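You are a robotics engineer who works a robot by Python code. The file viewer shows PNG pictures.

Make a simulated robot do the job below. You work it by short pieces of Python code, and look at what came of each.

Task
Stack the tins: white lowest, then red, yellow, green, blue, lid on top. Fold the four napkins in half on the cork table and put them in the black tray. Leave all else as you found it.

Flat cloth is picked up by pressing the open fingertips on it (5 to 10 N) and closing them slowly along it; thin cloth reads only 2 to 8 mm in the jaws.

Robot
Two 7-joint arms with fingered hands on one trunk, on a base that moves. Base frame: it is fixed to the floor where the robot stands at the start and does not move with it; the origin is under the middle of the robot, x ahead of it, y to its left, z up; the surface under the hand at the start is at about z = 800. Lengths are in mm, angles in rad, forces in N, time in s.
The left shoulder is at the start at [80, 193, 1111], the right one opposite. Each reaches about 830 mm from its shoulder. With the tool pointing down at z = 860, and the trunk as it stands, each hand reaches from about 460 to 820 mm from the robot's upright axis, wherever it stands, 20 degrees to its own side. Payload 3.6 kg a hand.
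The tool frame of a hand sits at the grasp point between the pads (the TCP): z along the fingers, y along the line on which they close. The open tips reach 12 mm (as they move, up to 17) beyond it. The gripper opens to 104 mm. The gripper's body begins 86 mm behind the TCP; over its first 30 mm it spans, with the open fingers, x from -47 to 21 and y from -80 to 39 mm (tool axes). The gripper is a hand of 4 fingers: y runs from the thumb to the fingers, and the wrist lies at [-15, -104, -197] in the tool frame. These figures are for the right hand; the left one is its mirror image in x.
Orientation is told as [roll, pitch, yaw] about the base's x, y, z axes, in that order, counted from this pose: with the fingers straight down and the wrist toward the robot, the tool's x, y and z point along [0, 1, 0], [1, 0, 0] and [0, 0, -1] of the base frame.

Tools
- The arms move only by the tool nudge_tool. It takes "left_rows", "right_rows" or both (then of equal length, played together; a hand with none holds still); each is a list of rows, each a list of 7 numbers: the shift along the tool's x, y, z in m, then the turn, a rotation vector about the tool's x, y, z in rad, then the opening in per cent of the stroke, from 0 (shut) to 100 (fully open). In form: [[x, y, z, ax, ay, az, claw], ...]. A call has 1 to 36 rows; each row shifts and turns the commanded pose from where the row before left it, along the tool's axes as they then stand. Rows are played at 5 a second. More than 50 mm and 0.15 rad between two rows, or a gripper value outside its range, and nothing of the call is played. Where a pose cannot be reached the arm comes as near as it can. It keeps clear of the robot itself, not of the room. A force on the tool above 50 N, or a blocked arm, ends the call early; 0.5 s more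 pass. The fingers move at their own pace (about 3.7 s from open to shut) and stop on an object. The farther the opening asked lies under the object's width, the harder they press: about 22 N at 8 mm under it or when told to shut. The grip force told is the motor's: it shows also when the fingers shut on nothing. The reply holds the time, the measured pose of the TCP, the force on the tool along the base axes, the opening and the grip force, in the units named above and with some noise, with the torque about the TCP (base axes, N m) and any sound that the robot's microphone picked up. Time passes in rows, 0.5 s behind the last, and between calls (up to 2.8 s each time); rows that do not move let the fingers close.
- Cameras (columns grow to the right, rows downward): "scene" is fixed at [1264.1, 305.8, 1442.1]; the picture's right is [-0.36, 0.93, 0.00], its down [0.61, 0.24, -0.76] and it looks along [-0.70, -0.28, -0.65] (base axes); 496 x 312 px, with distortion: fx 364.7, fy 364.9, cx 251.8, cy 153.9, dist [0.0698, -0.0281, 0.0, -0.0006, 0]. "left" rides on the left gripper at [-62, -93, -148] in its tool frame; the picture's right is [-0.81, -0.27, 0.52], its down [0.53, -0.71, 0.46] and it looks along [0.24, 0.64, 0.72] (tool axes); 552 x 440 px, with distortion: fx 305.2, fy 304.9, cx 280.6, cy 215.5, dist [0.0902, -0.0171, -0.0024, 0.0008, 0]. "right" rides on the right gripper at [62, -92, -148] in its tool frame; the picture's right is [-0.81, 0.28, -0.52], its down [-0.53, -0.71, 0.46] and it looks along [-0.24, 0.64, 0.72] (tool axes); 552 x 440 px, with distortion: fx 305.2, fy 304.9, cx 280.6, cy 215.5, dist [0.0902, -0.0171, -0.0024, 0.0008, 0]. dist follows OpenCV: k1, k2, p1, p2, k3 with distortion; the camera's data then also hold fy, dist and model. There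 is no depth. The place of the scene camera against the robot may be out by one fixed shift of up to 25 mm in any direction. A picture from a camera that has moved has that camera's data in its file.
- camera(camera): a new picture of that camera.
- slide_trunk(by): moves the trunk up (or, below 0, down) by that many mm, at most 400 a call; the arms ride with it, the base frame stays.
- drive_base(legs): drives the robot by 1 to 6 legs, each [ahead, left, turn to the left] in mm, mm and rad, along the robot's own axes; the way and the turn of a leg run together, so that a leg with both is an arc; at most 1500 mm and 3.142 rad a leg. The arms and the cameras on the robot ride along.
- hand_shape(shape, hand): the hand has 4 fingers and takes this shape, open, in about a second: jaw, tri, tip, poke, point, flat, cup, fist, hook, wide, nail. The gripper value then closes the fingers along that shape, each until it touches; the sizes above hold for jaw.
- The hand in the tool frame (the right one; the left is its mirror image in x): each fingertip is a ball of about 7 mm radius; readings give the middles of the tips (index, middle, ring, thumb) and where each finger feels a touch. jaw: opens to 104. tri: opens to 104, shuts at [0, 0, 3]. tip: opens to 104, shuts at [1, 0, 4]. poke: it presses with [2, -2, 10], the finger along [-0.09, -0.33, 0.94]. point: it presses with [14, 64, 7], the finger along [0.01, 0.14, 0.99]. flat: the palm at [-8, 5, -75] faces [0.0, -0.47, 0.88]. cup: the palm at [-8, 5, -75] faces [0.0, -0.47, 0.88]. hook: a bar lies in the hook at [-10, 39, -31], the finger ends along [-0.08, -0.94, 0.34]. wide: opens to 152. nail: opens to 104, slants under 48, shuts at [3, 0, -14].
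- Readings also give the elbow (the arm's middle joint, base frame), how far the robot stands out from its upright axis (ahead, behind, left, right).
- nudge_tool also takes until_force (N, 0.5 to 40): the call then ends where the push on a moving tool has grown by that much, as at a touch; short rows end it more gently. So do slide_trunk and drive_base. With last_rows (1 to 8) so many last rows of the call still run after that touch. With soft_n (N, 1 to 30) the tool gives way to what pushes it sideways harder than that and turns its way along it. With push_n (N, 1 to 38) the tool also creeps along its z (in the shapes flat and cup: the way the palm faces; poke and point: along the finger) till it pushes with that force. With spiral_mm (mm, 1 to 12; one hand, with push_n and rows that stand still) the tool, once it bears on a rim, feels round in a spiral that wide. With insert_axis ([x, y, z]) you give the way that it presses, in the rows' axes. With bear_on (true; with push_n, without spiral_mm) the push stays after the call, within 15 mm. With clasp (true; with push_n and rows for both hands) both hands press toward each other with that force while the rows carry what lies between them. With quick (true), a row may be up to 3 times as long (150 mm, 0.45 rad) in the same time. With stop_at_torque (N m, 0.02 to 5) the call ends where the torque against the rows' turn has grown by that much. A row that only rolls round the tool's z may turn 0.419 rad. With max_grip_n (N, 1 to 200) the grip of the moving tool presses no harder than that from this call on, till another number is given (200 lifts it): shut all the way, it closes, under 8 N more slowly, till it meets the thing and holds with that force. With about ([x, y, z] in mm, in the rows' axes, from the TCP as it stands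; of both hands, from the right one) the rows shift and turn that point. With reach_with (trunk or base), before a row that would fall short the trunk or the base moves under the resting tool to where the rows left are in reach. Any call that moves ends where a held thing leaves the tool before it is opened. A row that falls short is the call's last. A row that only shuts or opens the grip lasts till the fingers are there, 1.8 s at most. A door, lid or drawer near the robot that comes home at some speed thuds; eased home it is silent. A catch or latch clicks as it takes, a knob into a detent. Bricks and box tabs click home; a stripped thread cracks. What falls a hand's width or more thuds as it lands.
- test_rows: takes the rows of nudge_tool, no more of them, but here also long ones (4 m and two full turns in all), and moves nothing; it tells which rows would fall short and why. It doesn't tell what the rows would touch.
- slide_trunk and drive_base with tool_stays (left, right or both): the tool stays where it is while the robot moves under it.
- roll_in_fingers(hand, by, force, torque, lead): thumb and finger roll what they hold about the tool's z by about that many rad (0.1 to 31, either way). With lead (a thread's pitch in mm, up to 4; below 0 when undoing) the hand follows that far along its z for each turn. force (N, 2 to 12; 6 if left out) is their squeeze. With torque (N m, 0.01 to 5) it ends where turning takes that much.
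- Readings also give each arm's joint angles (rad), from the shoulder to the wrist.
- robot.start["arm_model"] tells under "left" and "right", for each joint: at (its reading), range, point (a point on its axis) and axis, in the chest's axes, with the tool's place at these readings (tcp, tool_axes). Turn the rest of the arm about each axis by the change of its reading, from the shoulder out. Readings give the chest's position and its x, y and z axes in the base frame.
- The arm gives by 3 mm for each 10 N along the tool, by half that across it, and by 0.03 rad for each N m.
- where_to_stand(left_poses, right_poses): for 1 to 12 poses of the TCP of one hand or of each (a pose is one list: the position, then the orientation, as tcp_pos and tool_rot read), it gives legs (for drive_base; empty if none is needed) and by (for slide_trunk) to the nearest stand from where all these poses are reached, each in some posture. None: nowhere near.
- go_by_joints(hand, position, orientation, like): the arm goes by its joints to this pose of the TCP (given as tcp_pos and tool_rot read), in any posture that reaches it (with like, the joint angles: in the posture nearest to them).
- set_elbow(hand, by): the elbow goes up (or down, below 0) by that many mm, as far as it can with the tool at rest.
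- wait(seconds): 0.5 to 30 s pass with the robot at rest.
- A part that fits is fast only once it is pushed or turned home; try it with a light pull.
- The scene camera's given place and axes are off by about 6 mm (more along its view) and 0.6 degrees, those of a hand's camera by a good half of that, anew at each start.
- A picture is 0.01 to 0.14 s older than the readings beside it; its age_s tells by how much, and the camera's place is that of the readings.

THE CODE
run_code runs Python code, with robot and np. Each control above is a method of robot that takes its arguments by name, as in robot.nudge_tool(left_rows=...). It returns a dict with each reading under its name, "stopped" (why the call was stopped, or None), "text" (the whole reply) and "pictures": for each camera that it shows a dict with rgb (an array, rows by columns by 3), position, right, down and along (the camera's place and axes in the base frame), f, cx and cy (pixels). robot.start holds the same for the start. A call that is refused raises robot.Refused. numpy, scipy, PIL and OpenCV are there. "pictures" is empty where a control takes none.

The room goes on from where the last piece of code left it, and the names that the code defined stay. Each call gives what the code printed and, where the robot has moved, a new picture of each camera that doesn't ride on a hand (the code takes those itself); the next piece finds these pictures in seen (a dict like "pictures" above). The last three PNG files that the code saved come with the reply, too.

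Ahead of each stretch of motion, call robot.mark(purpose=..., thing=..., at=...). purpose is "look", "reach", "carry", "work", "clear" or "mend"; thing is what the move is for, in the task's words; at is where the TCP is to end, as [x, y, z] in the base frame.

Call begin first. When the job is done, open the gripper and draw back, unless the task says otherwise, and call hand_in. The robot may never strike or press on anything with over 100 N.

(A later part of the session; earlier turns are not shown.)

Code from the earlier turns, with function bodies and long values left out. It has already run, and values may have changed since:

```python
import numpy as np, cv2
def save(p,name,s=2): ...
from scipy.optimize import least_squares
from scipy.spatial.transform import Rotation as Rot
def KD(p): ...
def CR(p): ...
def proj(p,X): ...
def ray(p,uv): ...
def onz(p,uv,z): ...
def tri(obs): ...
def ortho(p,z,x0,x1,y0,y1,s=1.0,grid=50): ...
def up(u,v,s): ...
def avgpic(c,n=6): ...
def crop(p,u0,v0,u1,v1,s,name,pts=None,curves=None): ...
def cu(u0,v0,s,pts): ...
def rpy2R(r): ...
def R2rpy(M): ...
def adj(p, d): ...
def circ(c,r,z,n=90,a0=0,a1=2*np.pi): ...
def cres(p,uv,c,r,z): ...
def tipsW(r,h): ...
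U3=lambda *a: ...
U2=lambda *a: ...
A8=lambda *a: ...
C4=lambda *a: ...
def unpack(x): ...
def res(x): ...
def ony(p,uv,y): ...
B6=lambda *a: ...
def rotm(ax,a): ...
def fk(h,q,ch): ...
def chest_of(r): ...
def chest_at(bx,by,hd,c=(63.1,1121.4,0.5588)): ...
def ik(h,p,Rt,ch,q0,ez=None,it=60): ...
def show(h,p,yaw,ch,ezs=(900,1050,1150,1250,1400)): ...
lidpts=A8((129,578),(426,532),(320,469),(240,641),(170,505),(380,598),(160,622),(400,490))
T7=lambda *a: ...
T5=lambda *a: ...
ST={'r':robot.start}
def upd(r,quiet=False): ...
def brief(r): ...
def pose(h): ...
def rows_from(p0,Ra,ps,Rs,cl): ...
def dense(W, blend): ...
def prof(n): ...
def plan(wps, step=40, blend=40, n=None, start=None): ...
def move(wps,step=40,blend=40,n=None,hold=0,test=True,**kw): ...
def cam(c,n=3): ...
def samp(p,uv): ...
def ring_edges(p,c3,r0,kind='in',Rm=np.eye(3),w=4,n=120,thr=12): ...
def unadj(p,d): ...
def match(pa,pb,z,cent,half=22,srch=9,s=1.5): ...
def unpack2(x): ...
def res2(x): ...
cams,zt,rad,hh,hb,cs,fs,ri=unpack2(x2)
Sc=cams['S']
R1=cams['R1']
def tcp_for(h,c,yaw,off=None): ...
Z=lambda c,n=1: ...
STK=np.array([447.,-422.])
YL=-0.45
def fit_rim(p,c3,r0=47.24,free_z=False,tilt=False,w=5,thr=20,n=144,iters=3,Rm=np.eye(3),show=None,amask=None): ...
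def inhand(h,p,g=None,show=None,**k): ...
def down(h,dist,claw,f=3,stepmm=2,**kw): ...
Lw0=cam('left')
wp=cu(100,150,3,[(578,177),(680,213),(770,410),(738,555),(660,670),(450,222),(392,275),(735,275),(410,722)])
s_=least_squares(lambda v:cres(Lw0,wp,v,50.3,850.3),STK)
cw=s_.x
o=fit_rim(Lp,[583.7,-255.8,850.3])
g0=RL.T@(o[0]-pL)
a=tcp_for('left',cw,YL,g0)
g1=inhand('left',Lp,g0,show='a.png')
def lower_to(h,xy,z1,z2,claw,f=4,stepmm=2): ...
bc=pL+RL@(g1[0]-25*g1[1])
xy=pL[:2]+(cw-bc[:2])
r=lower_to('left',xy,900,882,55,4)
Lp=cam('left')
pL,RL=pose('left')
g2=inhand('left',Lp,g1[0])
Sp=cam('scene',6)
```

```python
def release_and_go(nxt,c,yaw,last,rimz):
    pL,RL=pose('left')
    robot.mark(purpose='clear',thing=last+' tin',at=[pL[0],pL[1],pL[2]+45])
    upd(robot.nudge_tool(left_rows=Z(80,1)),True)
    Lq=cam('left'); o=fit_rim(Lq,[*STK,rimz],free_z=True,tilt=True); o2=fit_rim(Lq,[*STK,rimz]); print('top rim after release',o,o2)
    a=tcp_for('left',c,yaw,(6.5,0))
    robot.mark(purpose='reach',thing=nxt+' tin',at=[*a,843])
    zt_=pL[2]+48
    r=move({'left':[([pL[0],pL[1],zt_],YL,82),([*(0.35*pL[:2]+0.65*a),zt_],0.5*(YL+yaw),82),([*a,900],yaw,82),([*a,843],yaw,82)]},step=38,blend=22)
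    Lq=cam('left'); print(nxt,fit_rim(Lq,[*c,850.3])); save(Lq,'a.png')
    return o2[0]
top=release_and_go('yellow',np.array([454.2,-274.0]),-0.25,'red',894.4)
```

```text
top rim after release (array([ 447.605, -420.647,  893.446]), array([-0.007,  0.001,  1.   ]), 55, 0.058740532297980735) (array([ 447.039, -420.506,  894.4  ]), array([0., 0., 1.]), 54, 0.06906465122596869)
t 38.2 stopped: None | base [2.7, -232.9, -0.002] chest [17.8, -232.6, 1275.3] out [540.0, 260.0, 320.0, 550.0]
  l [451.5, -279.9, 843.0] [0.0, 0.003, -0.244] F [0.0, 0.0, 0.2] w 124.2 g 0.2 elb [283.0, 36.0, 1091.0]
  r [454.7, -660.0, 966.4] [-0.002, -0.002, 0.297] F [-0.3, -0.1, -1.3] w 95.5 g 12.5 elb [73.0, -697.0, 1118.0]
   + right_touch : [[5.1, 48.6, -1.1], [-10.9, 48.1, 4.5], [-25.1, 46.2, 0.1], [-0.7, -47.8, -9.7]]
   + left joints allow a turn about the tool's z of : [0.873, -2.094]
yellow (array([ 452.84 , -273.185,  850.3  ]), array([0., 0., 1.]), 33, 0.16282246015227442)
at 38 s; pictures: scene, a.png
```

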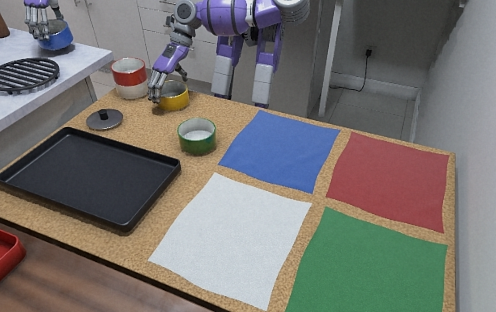

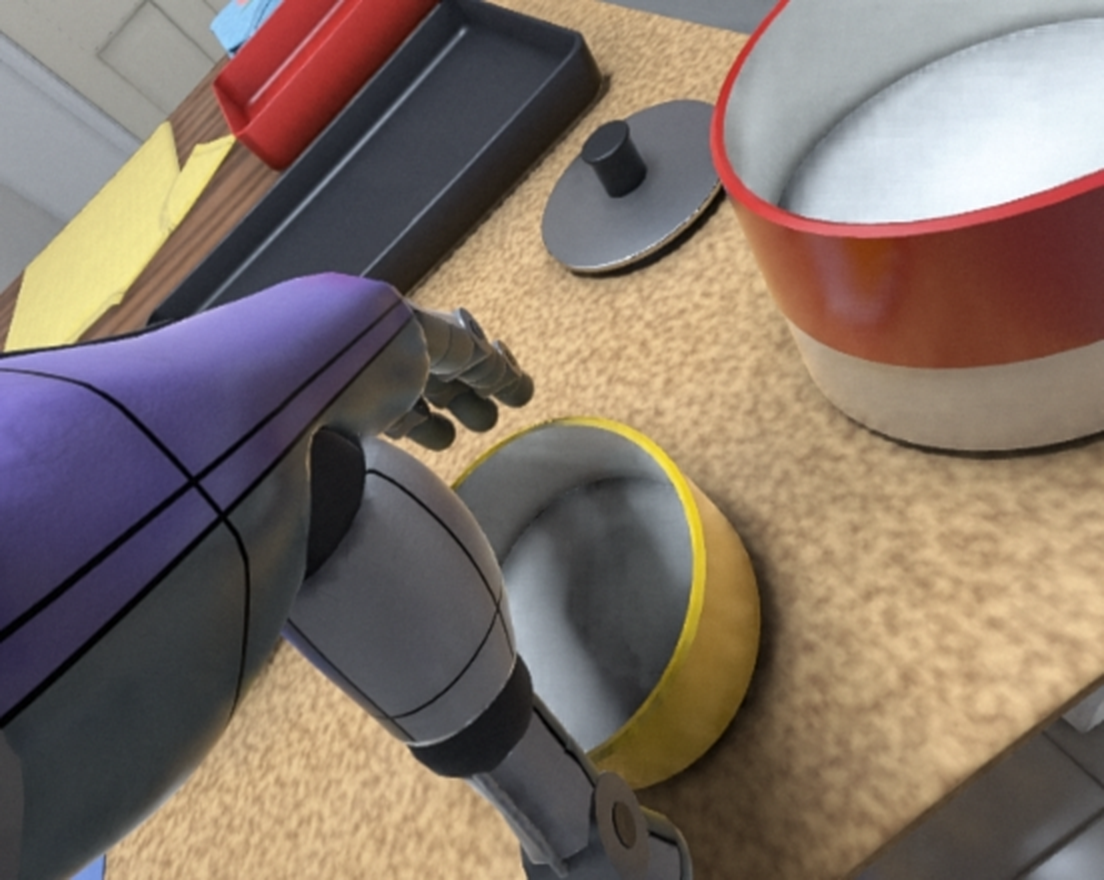

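```python
def grip_and_bring(nm,c,top,rimz):
    r=upd(robot.nudge_tool(left_rows=Z(55,3),max_grip_n=12),True); print(r['left_touch'],r['left_grasp_force'])
    assert all(t is not None for t in [r['left_touch'][k] for k in (0,1,3)])
    Lq=cam('left'); pL,RL=pose('left'); yaw=r['left_tool_rot'][2]; o=fit_rim(Lq,[*c,850.3],w=7); g0=RL.T@(o[0]-pL); print(o,g0)
    a=tcp_for('left',top,YL,g0); zh=rimz+68
    robot.mark(purpose='carry',thing=nm+' tin',at=[*a,rimz+37])
    d=a-pL[:2]; dist=np.linalg.norm(d); mid=a-d/dist*min(dist,150)
    r=move({'left':[([pL[0],pL[1],862],yaw,55)]},n=3)
    w=[([pL[0],pL[1],900],yaw,55)] if dist>200 else []
    r=move({'left':w+[([*mid,zh],0.5*(yaw+YL),55),([*a,zh],YL,55),([*a,rimz+54],YL,55)]},step=35,blend=25)
    Lq=cam('left'); g1=inhand('left',Lq,g0,show='a.png')
    crop(Lq,180,150,460,440,3,'b.png',curves=[proj(Lq,circ(top,50.3,rimz))])
    pL,RL=pose('left'); bc=pL+RL@(g1[0]-25*g1[1]); print('axis low',bc,'target',top)
    return g1,bc
top=np.array([447.5,-420.9])
g1,bc=grip_and_bring('yellow',[452.8,-273.2],top,894.3)
```

```text
[[-5.0, 45.6, 1.7], [12.3, 47.5, 3.8], [26.2, 44.3, 0.2], [0.7, -51.8, -6.3]] 12.1
(array([ 453.243, -272.398,  850.3  ]), array([0., 0., 1.]), 48, 0.16535977604430988) [ 7.774 -0.275 -6.599]
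t 41.0 stopped: None | base [2.7, -232.9, -0.002] chest [17.9, -232.7, 1275.3] out [530.0, 260.0, 330.0, 550.0]
  l [451.6, -280.1, 861.4] [-0.002, -0.004, -0.244] F [0.0, 0.0, -1.3] w 96.6 g 11.7 elb [286.0, 39.0, 1096.0]
  r [454.8, -660.1, 966.2] [0.0, 0.0, 0.297] F [-0.2, 0.0, -1.0] w 95.5 g 11.9 elb [73.0, -697.0, 1118.0]
   + left_touch : [[-5.4, 45.9, 2.7], [11.3, 47.9, 3.8], [25.6, 44.6, -0.5], [1.1, -52.8, -5.0]]
   + right_touch : [[5.4, 48.7, -1.4], [-11.1, 48.7, 4.1], [-24.6, 46.0, 0.2], [0.2, -48.0, -9.8]]
   + left joints allow a turn about the tool's z of : [1.047, -2.269]
t 43.3 stopped: None | base [2.7, -232.9, -0.002] chest [17.8, -232.6, 1275.5] out [530.0, 260.0, 260.0, 550.0]
  l [444.6, -428.7, 948.7] [0.002, 0.005, -0.452] F [0.1, 0.4, -1.0] w 95.5 g 12.3 elb [320.0, -83.0, 1142.0]
  r [454.9, -660.0, 966.3] [-0.002, 0.0, 0.297] F [-0.3, -0.1, -1.2] w 95.5 g 12.2 elb [73.0, -697.0, 1118.0]
   + left_touch : [[-5.4, 45.9, 3.6], [10.8, 47.9, 3.6], [25.4, 43.7, 0.0], [1.5, -52.1, -5.1]]
   + right_touch : [[5.4, 48.0, -1.0], [-10.6, 49.5, 4.2], [-24.5, 46.8, 0.3], [0.3, -48.2, -9.3]]
   + left joints allow a turn about the tool's z of : [1.745, -1.047]
in hand left [ 7.731 -0.772 -7.181] [ 0.006 -0.011 -1.   ] (37, 0.06016342194514464)
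axis low [ 447.412 -421.593  930.901] target [ 447.5 -420.9]
at 43 s; pictures: scene, a.png, b.png
```

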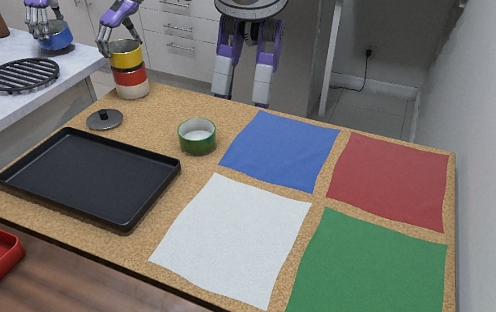

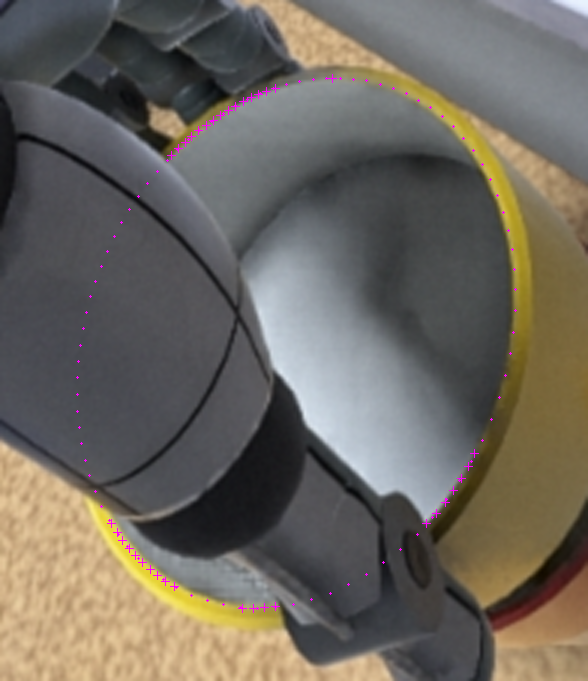

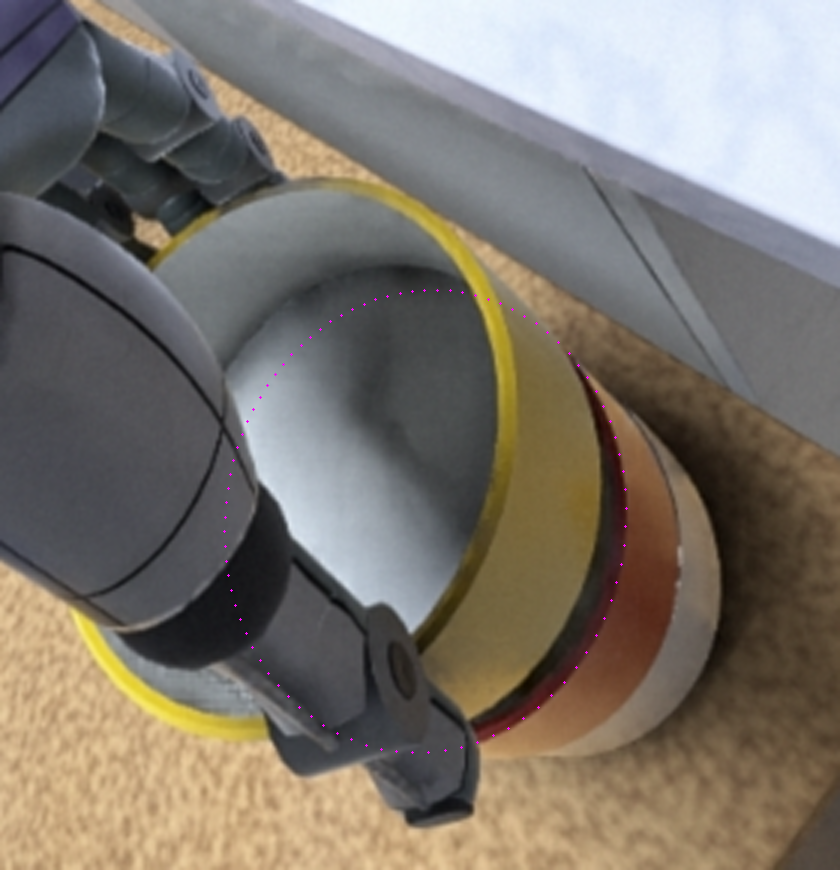

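```python
def seat(nm,g1,bc,top,rimz):
    pL,RL=pose('left'); xy=pL[:2]+(top-bc[:2])*0.7
    robot.mark(purpose='carry',thing=nm+' tin',at=[*xy,rimz+37])
    r=lower_to('left',xy,rimz+50,rimz+32,55,4)
    Lq=cam('left'); pL,RL=pose('left'); g2=inhand('left',Lq,g1[0]); c=pL+RL@g2[0]; print(c,RL@g2[1])
    crop(Lq,180,150,460,440,3,'b.png',curves=[proj(Lq,circ(top,50.3,rimz))])
    return pL[2]<rimz+38.7
ok=seat('yellow',g1,bc,top,894.3); print(ok)
if ok: top2=release_and_go('green',np.array([603.3,-106.7]),-0.3,'yellow',938.3)
```

```text
t 45.7 stopped: stopped in row 10 (left hand): the force on the tool changed by as much as was asked; the commanded pose now lies on the row's line, as far along as the tool got | base [2.7, -232.9, -0.002] chest [17.7, -232.6, 1275.4] out [530.0, 260.0, 260.0, 550.0]
  l [444.9, -428.4, 932.0] [0.002, 0.005, -0.452] F [0.0, -0.2, 0.6] w 96.6 g 12.3 elb [316.0, -84.0, 1133.0]
  r [454.7, -660.0, 966.1] [0.0, 0.0, 0.297] F [-0.4, 0.0, -1.5] w 95.5 g 12.3 elb [73.0, -697.0, 1118.0]
   + left_touch : [[-3.9, 47.7, 1.7], [10.1, 47.9, 5.0], [26.2, 44.6, -0.3], [1.1, -51.4, -5.7]]
   + right_touch : [[5.0, 48.2, -0.5], [-10.6, 48.8, 4.1], [-24.3, 46.5, 0.0], [0.3, -47.9, -9.4]]
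   + left joints allow a turn about the tool's z of : [1.745, -0.873]
   + stopped in row 10 (left hand) : the force on the tool changed by as much as was asked; the commanded pose now lies on the row's line, as far along as the tool got
in hand left [ 8.01  -0.423 -6.97 ] [-0.001 -0.002 -1.   ] (38, 0.06119696189965357)
[ 448.043 -421.038  938.988] [ 0.002 -0.004  1.   ]
True
top rim after release (array([ 448.936, -420.208,  937.157]), array([-0.005,  0.016,  1.   ]), 36, 0.09147681348521414) (array([ 448.296, -420.324,  938.3  ]), array([0., 0., 1.]), 36, 0.10922098701988944)
t 50.7 stopped: None | base [2.7, -232.9, -0.002] chest [17.6, -232.6, 1275.6] out [690.0, 260.0, 400.0, 550.0]
  l [601.3, -112.8, 842.4] [0.002, -0.002, -0.3] F [0.1, -0.2, 0.2] w 124.2 g 0.0 elb [283.0, 94.0, 1129.0]
  r [454.7, -660.0, 966.3] [-0.002, 0.0, 0.297] F [-0.2, 0.2, -1.3] w 95.5 g 12.1 elb [73.0, -697.0, 1118.0]
   + right_touch : [[4.8, 47.5, -1.2], [-11.2, 49.4, 4.0], [-24.4, 45.4, 0.5], [0.5, -47.5, -9.0]]
   + left joints allow a turn about the tool's z of : [0.349, -1.571]
green (array([ 603.578, -106.208,  850.3  ]), array([0., 0., 1.]), 48, 0.059602619687951275)
at 51 s; pictures: scene, b.png, a.png
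```

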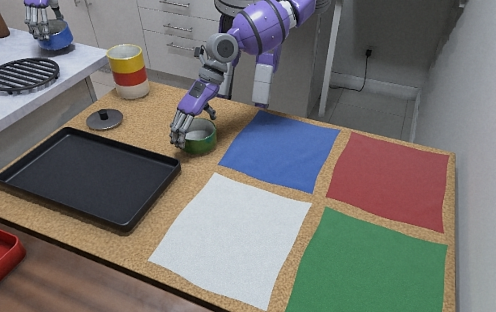

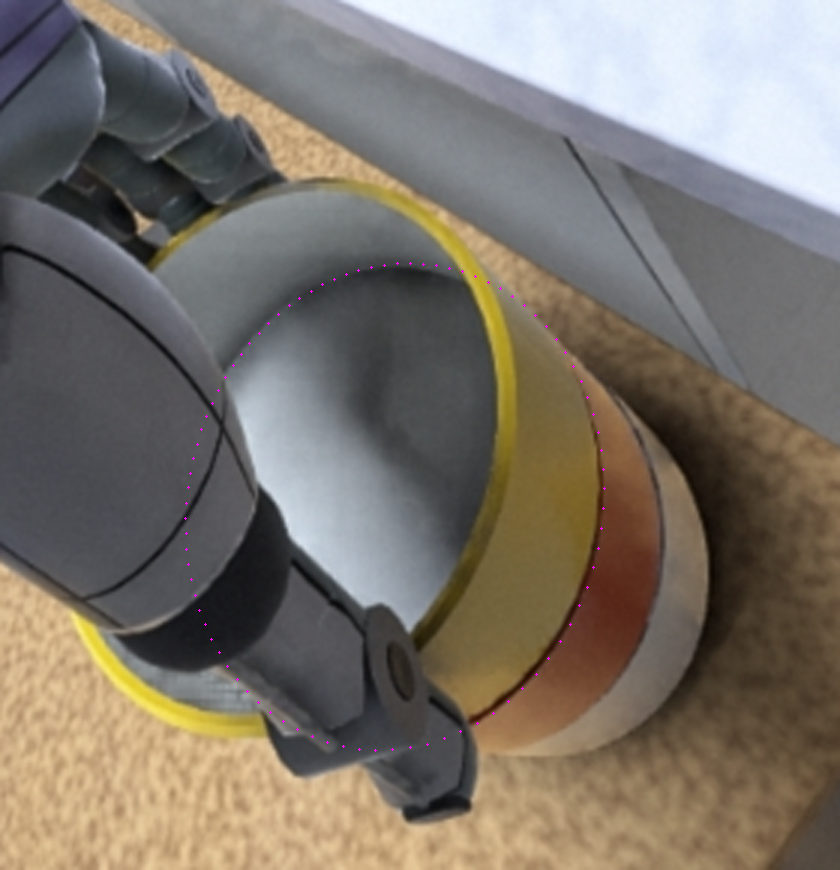

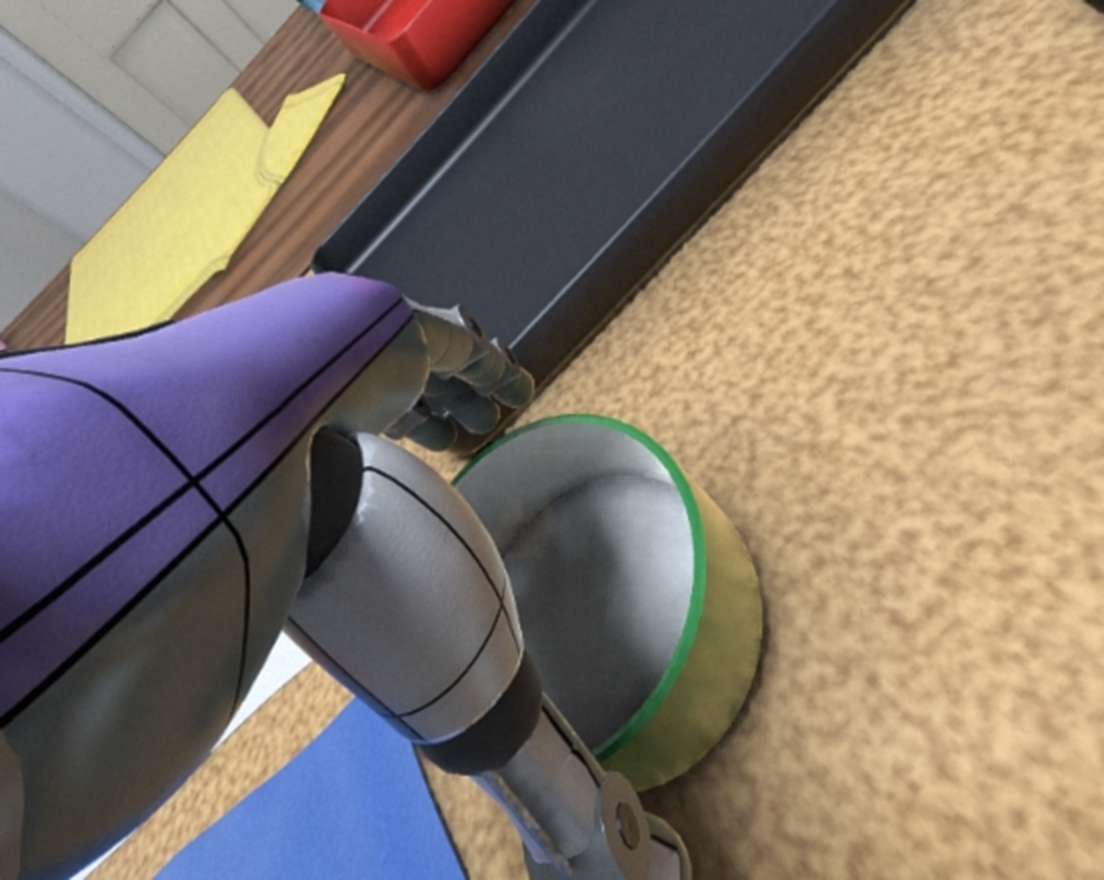

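```python
top=np.array([448.0,-420.7])
g1,bc=grip_and_bring('green',[603.6,-106.2],top,938.5)
```

```text
[[-6.2, 46.6, -3.6], [10.1, 47.6, 4.7], [25.0, 44.0, -0.1], [1.4, -51.0, -6.8]] 11.9
(array([ 603.553, -106.37 ,  850.3  ]), array([0., 0., 1.]), 71, 0.0983999163081159) [ 6.889  0.127 -7.186]
t 53.4 stopped: None | base [2.7, -232.9, -0.002] chest [17.8, -232.6, 1275.5] out [680.0, 260.0, 400.0, 550.0]
  l [601.1, -113.3, 861.3] [0.002, -0.002, -0.3] F [0.2, 0.1, -1.4] w 93.4 g 11.6 elb [283.0, 101.0, 1136.0]
  r [454.8, -660.0, 966.3] [-0.002, 0.0, 0.297] F [-0.1, 0.1, -1.2] w 95.5 g 12.4 elb [73.0, -697.0, 1118.0]
   + left_touch : [[-6.1, 47.3, -0.2], [10.4, 47.7, 4.0], [24.6, 45.5, 0.1], [0.0, -51.6, -6.8]]
   + right_touch : [[4.5, 47.7, -0.9], [-10.9, 48.4, 4.5], [-25.0, 45.8, -1.3], [-0.2, -47.8, -8.1]]
   + left joints allow a turn about the tool's z of : [1.047, -1.745]
t 56.6 stopped: None | base [2.7, -232.9, -0.002] chest [17.5, -232.5, 1276.0] out [530.0, 260.0, 260.0, 550.0]
  l [444.7, -426.0, 994.3] [-0.003, 0.0, -0.45] F [0.2, 0.1, -1.3] w 93.1 g 12.1 elb [331.0, -79.1, 1170.0]
  r [454.9, -659.9, 966.2] [0.0, 0.0, 0.297] F [0.0, -0.1, -1.4] w 95.5 g 12.3 elb [73.0, -697.0, 1119.0]
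   + left_touch : [[-5.7, 47.5, -0.9], [10.2, 49.4, 3.8], [25.4, 45.4, -0.5], [0.8, -50.5, -6.1]]
   + right_touch : [[5.1, 48.0, -1.2], [-11.2, 49.0, 4.1], [-24.9, 44.6, 0.3], [0.3, -48.0, -8.9]]
   + left joints allow a turn about the tool's z of : [1.92, -1.047]
in hand left [ 6.799  0.819 -6.736] [ 0.014 -0.015 -1.   ] (52, 0.11426679966762704)
axis low [ 448.559 -420.766  976.022] target [ 448.  -420.7]
at 57 s; pictures: scene, a.png, b.png
```

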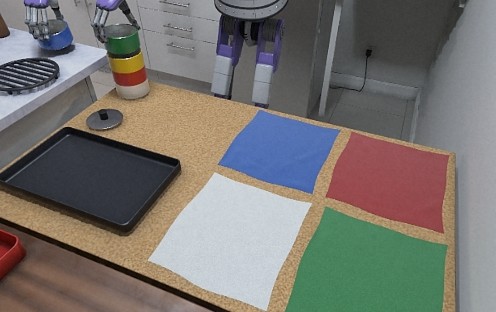

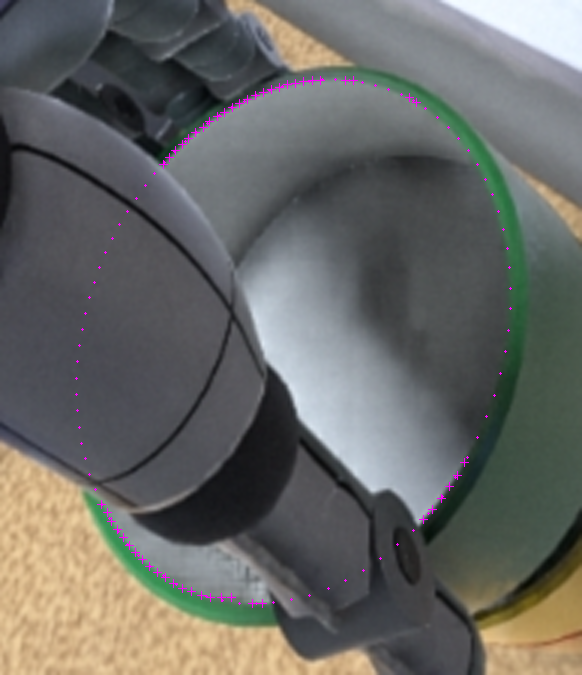

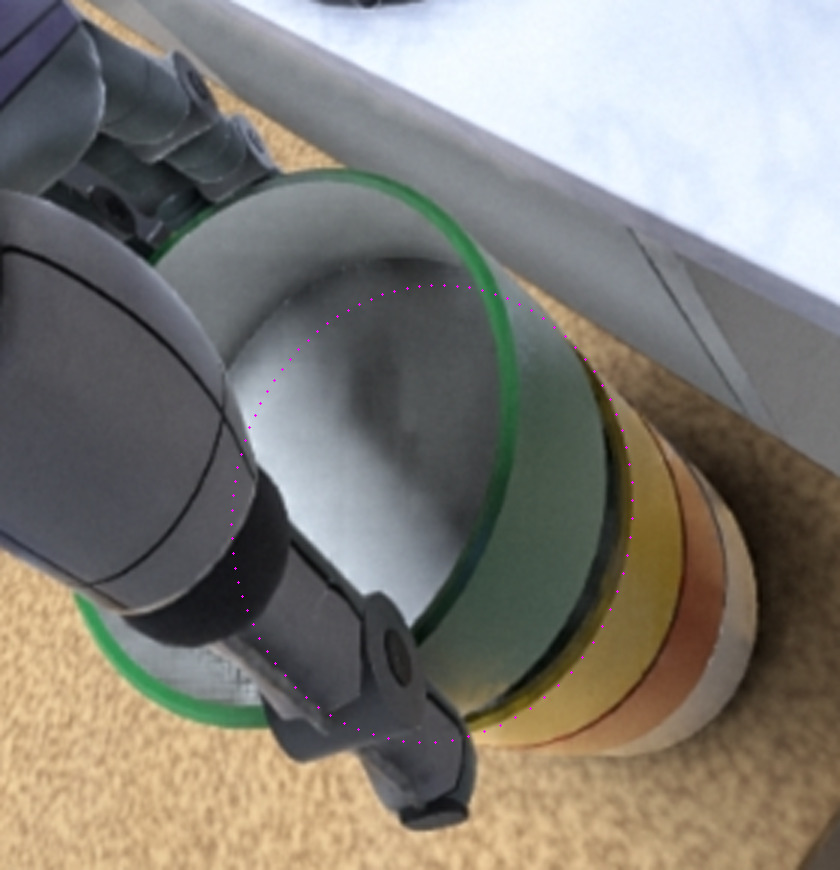

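```python
ok=seat('green',g1,bc,top,938.5); print(ok)
assert ok
pL,RL=pose('left')
robot.mark(purpose='clear',thing='green tin',at=[pL[0],pL[1],pL[2]+45])
upd(robot.nudge_tool(left_rows=Z(80,1)),True)
Lq=cam('left'); print(fit_rim(Lq,[*STK,982.6],free_z=True,tilt=True),fit_rim(Lq,[*STK,982.6]))
Rq=cam('right'); inhand('right',Rq,[-8.8,2.1,-7])
A10=lambda *a: cu(180,115,10,a)
lidE=[(R1,A10((390,122),(200,188),(147,340),(620,185),(800,350),(879,550),(790,750),(600,778),(400,706),(230,550))),
      (Rq,U2((173,160),(222,120),(300,142),(350,208),(305,249),(220,224))),(Sc,lidpts)]
knobE=[(R1,A10((590,238),(530,285),(560,352),(650,402),(712,350),(675,272))),(Rq,U2((252,150),(268,137),(297,158),(283,169)))]
f=lambda v:np.concatenate([cres(p,u,v[:2],v[2],v[3]) for p,u in lidE]+[cres(p,u,v[:2],v[4],v[5]) for p,u in knobE])
s_=least_squares(f,[610,-404,50,810,11,833]); print(s_.x,s_.fun.round(1)); lid=s_.x
ch=chest_of(ST['r'])
for yaw in (-0.9,-1.1,-1.3,-1.5):
    q,e,pts=ik('left',np.r_[lid[:2],826],rpy2R([0,0,yaw]),ch,ST['r']['left_joint angles'])
    cp=np.r_[lid[:2],826]+rpy2R([0,0,yaw])@[-62,-93,-148]
    print(yaw,e,q,pts[3],pts[5],'cam',cp,np.linalg.norm(cp[:2]-STK))
```

```text
t 59.2 stopped: stopped in row 10 (left hand): the force on the tool changed by as much as was asked; the commanded pose now lies on the row's line, as far along as the tool got | base [2.7, -232.9, -0.002] chest [17.3, -232.6, 1276.0] out [530.0, 260.0, 260.0, 550.0]
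  l [444.5, -425.7, 974.7] [-0.003, 0.002, -0.45] F [0.1, 0.0, 1.1] w 97.6 g 12.3 elb [327.0, -79.0, 1159.0]
  r [454.7, -659.9, 966.1] [0.0, 0.0, 0.297] F [-0.3, 0.0, -1.3] w 95.5 g 11.8 elb [73.0, -697.0, 1119.0]
   + left_touch : [[-6.2, 47.2, -2.0], [10.0, 48.2, 3.6], [25.2, 44.9, -0.7], [0.9, -49.9, -6.8]]
   + right_touch : [[4.8, 48.5, -1.4], [-10.9, 48.4, 3.9], [-25.2, 45.8, 0.4], [0.4, -48.5, -8.8]]
   + left joints allow a turn about the tool's z of : [1.92, -1.047]
   + stopped in row 10 (left hand) : the force on the tool changed by as much as was asked; the commanded pose now lies on the row's line, as far along as the tool got
in hand left [ 6.908  1.001 -7.472] [-0.011 -0.003 -1.   ] (50, 0.08172032280924171)
[ 448.43  -419.901  982.15 ] [-0.004 -0.007  1.   ]
True
(array([ 447.955, -419.453,  982.251]), array([-0.001, -0.002,  1.   ]), 47, 0.07337182967427001) (array([ 447.732, -419.347,  982.6  ]), array([0., 0., 1.]), 47, 0.08765054943447628)
in hand right [-8.821  1.943 -7.191] [-0.012  0.125 -0.992] (88, 0.08040992627045354)
[ 611.012 -403.55    50.002  808.908   12.191  833.686] [ 0.   0.   0.4 -0.5  0.1  0.4 -0.3  0.3  0.5  0.7  0.  -0.1 -0.4  0.9 -0.5 -0.8 -0.2 -0.1 -0.1 -1.  -1.  -0.6 -0.6  0.1 -0.   0.3  0.4  0.3  0.  -0.6 -1.2
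  0.2  0.7 -0.1]
-0.9 98.44972846769667 [ 1.332 -0.401 -1.447  0.041  1.643 -0.616 -0.681] [ 276.963 -188.874 1134.968] [ 511.564 -286.201  996.174] cam [ 504.636 -369.241  974.   ] 78.1371096424147
-1.1 111.02266577900265 [ 1.312 -0.262 -1.399  0.335  1.563 -0.71  -0.745] [ 290.287 -148.973 1121.911] [ 513.779 -286.039  999.274] cam [ 513.572 -348.791  974.   ] 98.95168596063581
-1.3 128.2695690755842 [ 1.313 -0.189 -1.404  0.476  1.668 -0.798 -0.925] [ 296.46  -127.317 1118.315] [ 514.68  -280.974 1006.304] cam [ 526.394 -330.524  974.   ] 121.1245157708494
-1.5 143.7730174955765 [ 1.359 -0.396 -1.234  0.035  1.731 -0.982 -1.408] [ 284.645 -186.008 1146.145] [ 521.582 -280.955 1009.689] cam [ 542.588 -315.169  974.   ] 143.3527316685494
at 61 s; pictures: scene, b.png
```

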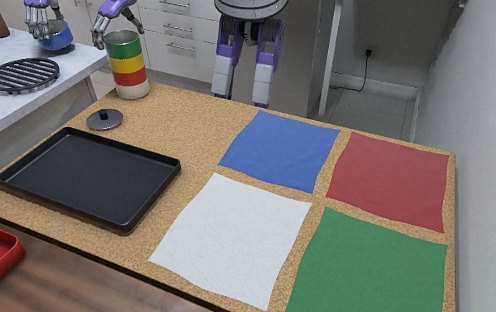

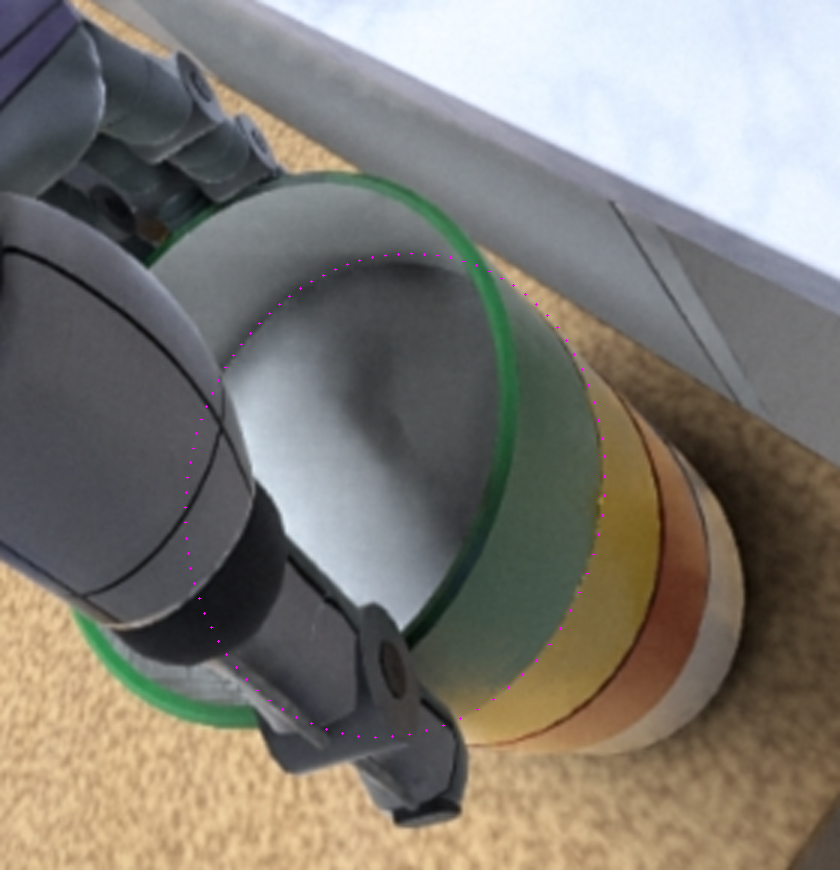

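```python
def level_R(n,yaw):
    n=np.asarray(n)/np.linalg.norm(n); ax=np.cross(n,[0,0,-1.]); s=np.linalg.norm(ax)
    return rpy2R([0,0,yaw])@Rot.from_rotvec(ax/s*np.arcsin(s)).as_matrix()
gB=np.array([-8.8,1.95,-7.2]); nB=np.array([-0.011,0.125,-0.992])
RB=level_R(nB,0.1); rB=R2rpy(RB); print(rB,RB@nB)
top=np.array([448.0,-419.6]); pB=np.r_[top,982.4+44.1]-RB@gB; print(pB)
pL,RL=pose('left')
robot.mark(purpose='carry',thing='blue tin',at=list(pB))
r=move({'left':[([pL[0],pL[1],1025],YL,82),([480,-215,1005],-1.0,70)],
        'right':[([453,-650,1030],rB,55),([pB[0],-555,1052],rB,55)]},step=32,blend=25)
Rq=cam('right'); g=inhand('right',Rq,gB); o=fit_rim(Rq,[*top,982.4],show='a.png'); print(o,fit_rim(Rq,[*top,982.4],free_z=True,tilt=True))
Lq=cam('left'); print(fit_rim(Lq,[*top,982.4]))
save(Rq,'b.png');save(Lq,'c.png')
print('leg',onz(R1,U2((175,797),(195,807),(230,742)),0))
```

```text
[-0.011 -0.125  0.101] [-0.  0.  1.]
[ 446.106 -411.027 1019.016]
t 63.0 stopped: None | base [2.7, -232.9, -0.002] chest [17.2, -232.6, 1276.5] out [550.0, 260.0, 430.0, 540.0]
  l [480.1, -214.3, 1004.7] [0.002, -0.007, -1.002] F [0.1, 0.3, -0.1] w 92.8 g 0.0 elb [287.0, 131.0, 1191.0]
  r [445.4, -555.1, 1052.5] [-0.007, -0.122, 0.103] F [-0.3, 0.2, -1.4] w 95.5 g 11.7 elb [80.0, -696.0, 1120.0]
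   + right_touch : [[4.0, 47.2, 0.6], [-11.3, 48.9, 3.7], [-25.0, 46.2, -0.1], [-0.2, -48.1, -9.4]]
   + left joints allow a turn about the tool's z of : [2.793, -2.967]
   + right joints allow a turn about the tool's z of : [1.047, -3.491]
in hand right [-8.931  1.953 -7.225] [-0.011  0.126 -0.992] (86, 0.07290331126981772)
(array([ 446.601, -419.106,  982.4  ]), array([0., 0., 1.]), 99, 0.06530934050845497) (array([ 446.978, -418.995,  981.86 ]), array([-0.001, -0.003,  1.   ]), 99, 0.057251441422555865)
(array([ 447.077, -421.021,  982.4  ]), array([0., 0., 1.]), 101, 0.16532430461278305)
leg [[ 386.484 -444.198    0.   ]
 [ 384.193 -472.737    0.   ]
 [ 461.39  -466.903    0.   ]]
at 63 s; pictures: scene, a.png, b.png, c.png
```

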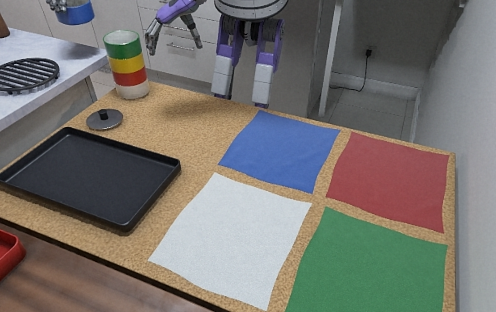

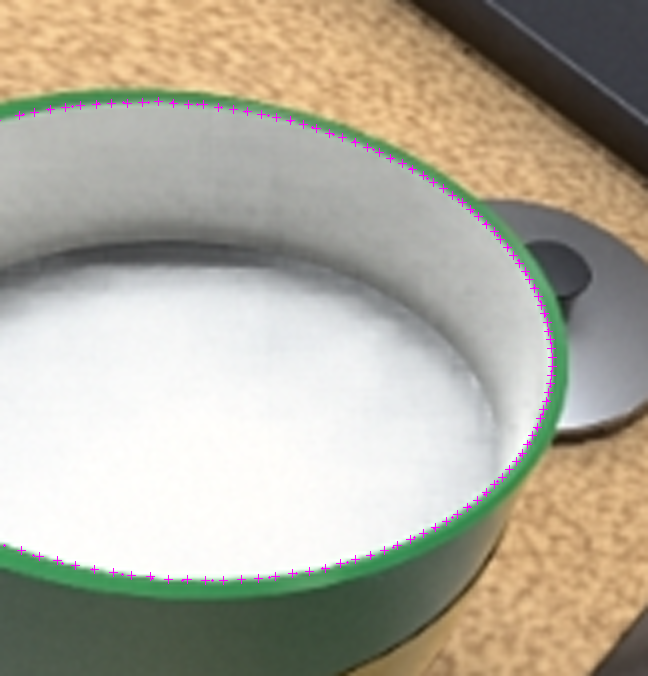

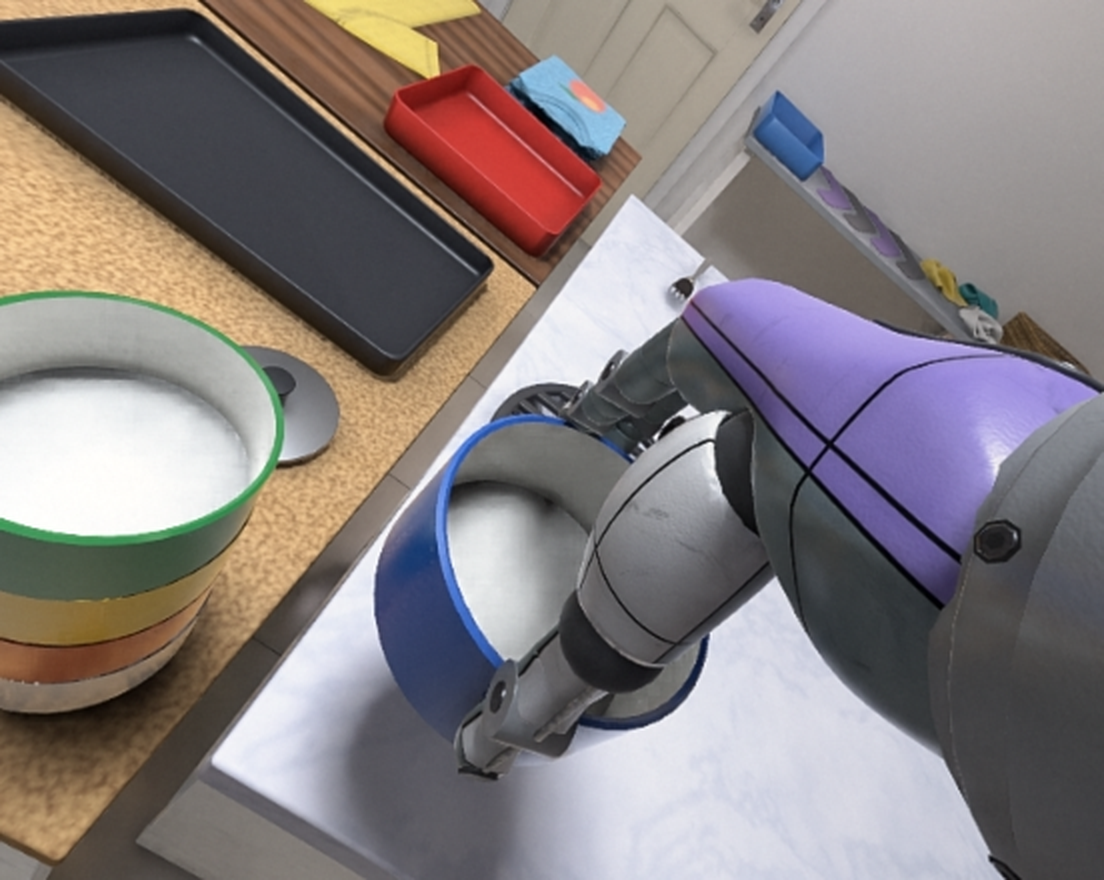

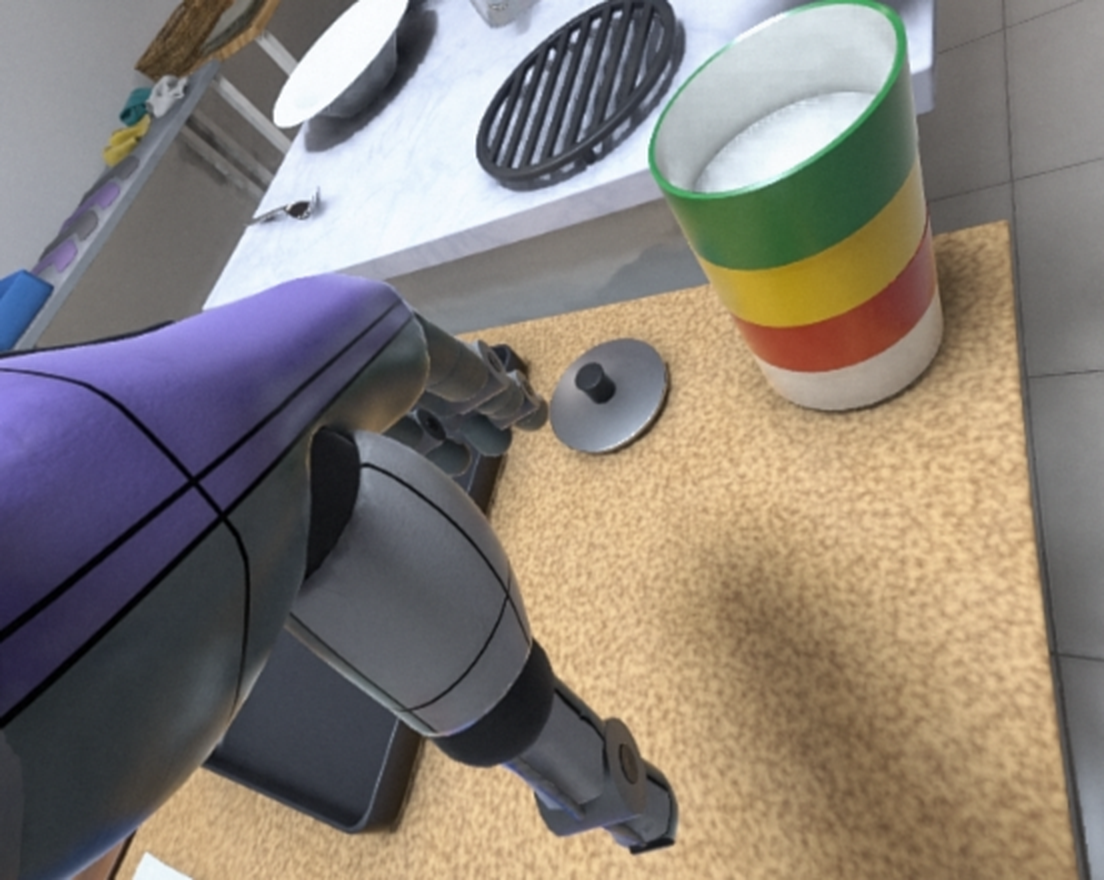

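```python
topR=np.array([446.9,-419.1]); gB=g[0]; pB=np.r_[topR,982.2+44.1]-RB@gB
robot.mark(purpose='carry',thing='blue tin',at=list(pB))
r=move({'right':[([pB[0],pB[1],1052],rB,55),([pB[0],pB[1],pB[2]+17],rB,55)]},step=30,blend=14)
Rq=cam('right'); g=inhand('right',Rq,gB); pR,RR=pose('right'); bc=pR+RR@(g[0]-45*g[1]); print(bc,RR@g[1])
crop(Rq,100,150,400,440,3,'a.png',curves=[proj(Rq,circ(topR,50.3,982.2))])
Lq=cam('left'); crop(Lq,290,0,500,220,4,'b.png')
```

```text
t 65.2 stopped: None | base [2.7, -232.9, -0.002] chest [17.2, -232.6, 1276.5] out [550.0, 260.0, 430.0, 470.0]
  l [479.9, -214.8, 1005.0] [0.0, -0.007, -1.0] F [0.0, 0.0, -0.2] w 105.0 g 0.0 elb [287.0, 131.0, 1191.0]
  r [445.9, -410.4, 1035.1] [-0.012, -0.127, 0.101] F [-0.6, 0.2, -1.6] w 95.5 g 12.2 elb [162.0, -628.0, 1068.0]
   + right_touch : [[5.5, 48.1, -1.6], [-10.8, 49.5, 4.6], [-24.8, 45.9, 0.4], [-0.2, -47.9, -8.9]]
   + right joints allow a turn about the tool's z of : [0.524, -4.014]
in hand right [-8.889  2.074 -7.133] [-0.01   0.124 -0.992] (89, 0.07815724363318975)
[ 448.033 -419.098  997.543] [-0.002  0.001  1.   ]
at 65 s; pictures: scene, a.png, b.png
```

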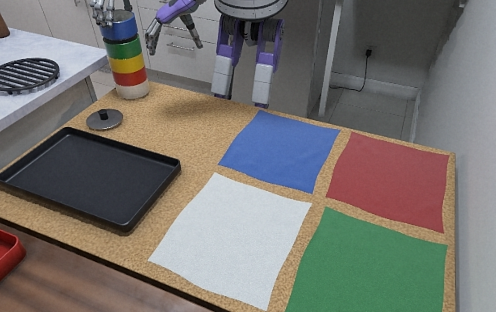

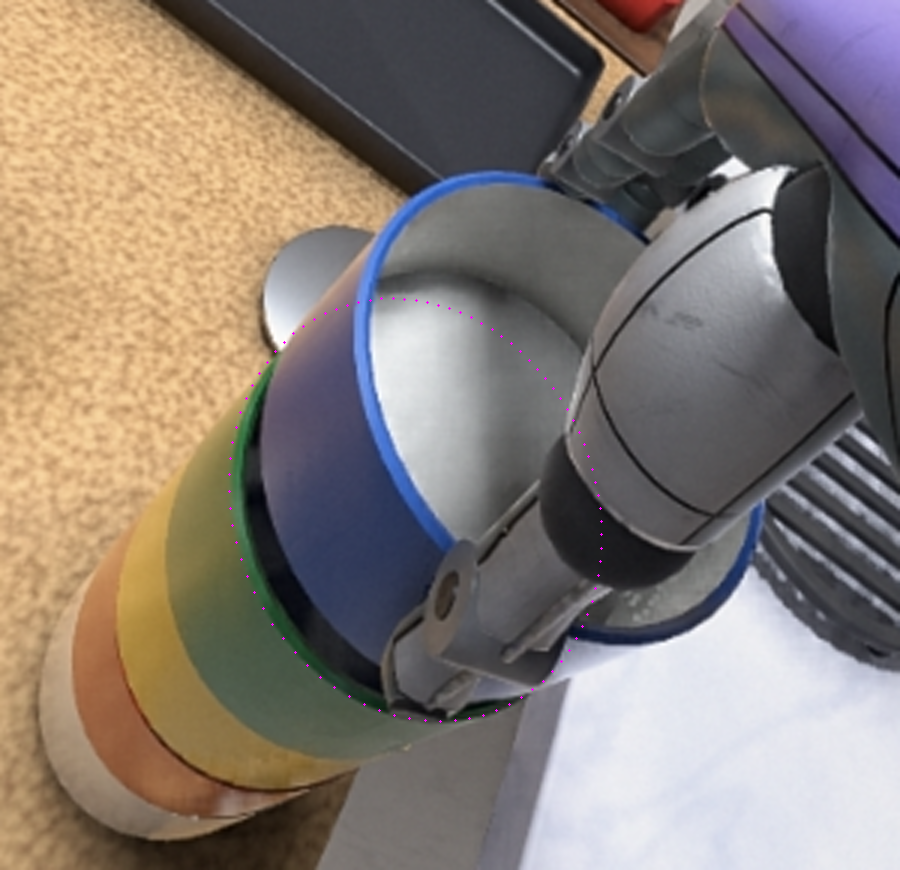

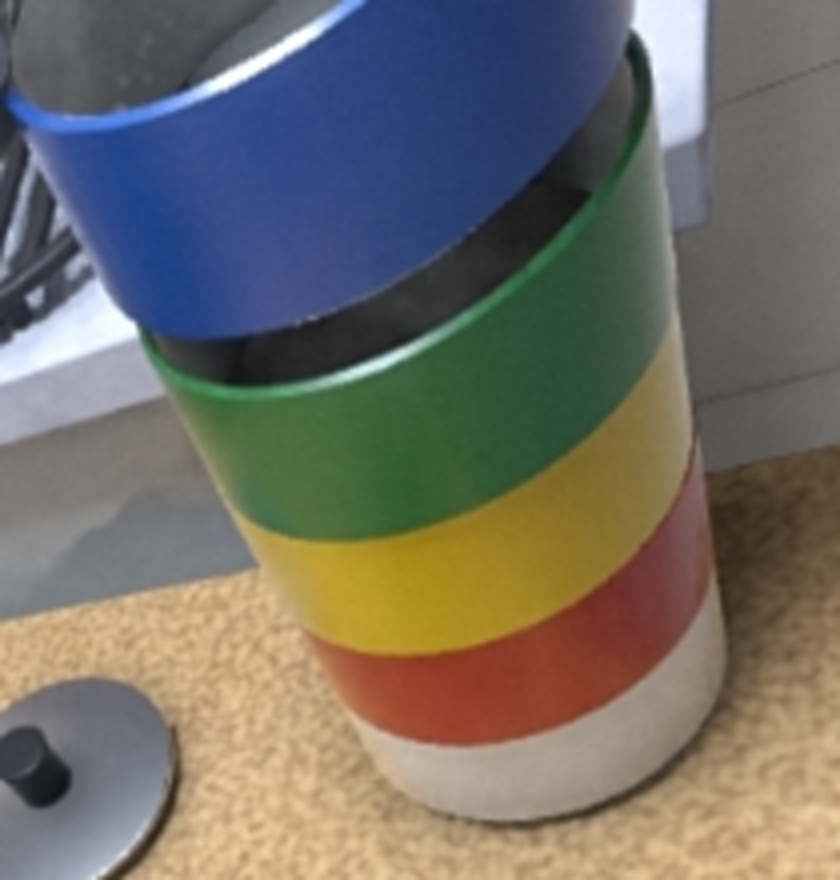

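```python
xy=pR[:2]+np.array([-0.7,0.0])
robot.mark(purpose='carry',thing='blue tin',at=[*xy,1019])
r=lower_to('right',xy,1032,1014,55,4)
Rq=cam('right'); g=inhand('right',Rq,gB); pR,RR=pose('right'); print(pR+RR@g[0],RR@g[1])
crop(Rq,100,150,400,440,3,'a.png')
Lq=cam('left'); crop(Lq,290,0,500,220,4,'b.png')
```

```text
t 67.7 stopped: stopped in row 10 (right hand): the force on the tool changed by as much as was asked; the commanded pose now lies on the row's line, as far along as the tool got | base [2.7, -232.9, -0.002] chest [16.9, -232.5, 1276.4] out [550.0, 260.0, 430.0, 470.0]
  l [479.6, -214.6, 1004.8] [0.0, -0.007, -1.0] F [0.2, 0.2, 0.0] w 105.0 g 0.1 elb [287.0, 131.0, 1191.0]
  r [444.7, -410.6, 1019.0] [-0.012, -0.126, 0.101] F [-0.1, 0.1, 0.7] w 95.5 g 11.9 elb [152.0, -629.0, 1063.0]
   + right_touch : [[4.4, 49.0, -1.0], [-11.3, 48.3, 4.4], [-25.3, 46.6, -0.5], [-0.3, -48.0, -8.8]]
   + right joints allow a turn about the tool's z of : [0.524, -4.014]
   + stopped in row 10 (right hand) : the force on the tool changed by as much as was asked; the commanded pose now lies on the row's line, as far along as the tool got
in hand right [-8.865  2.174 -7.246] [-0.013  0.127 -0.992] (87, 0.07275993151930564)
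[ 446.811 -419.208 1026.567] [ 0.001 -0.001  1.   ]
at 68 s; pictures: scene, a.png, b.png
```

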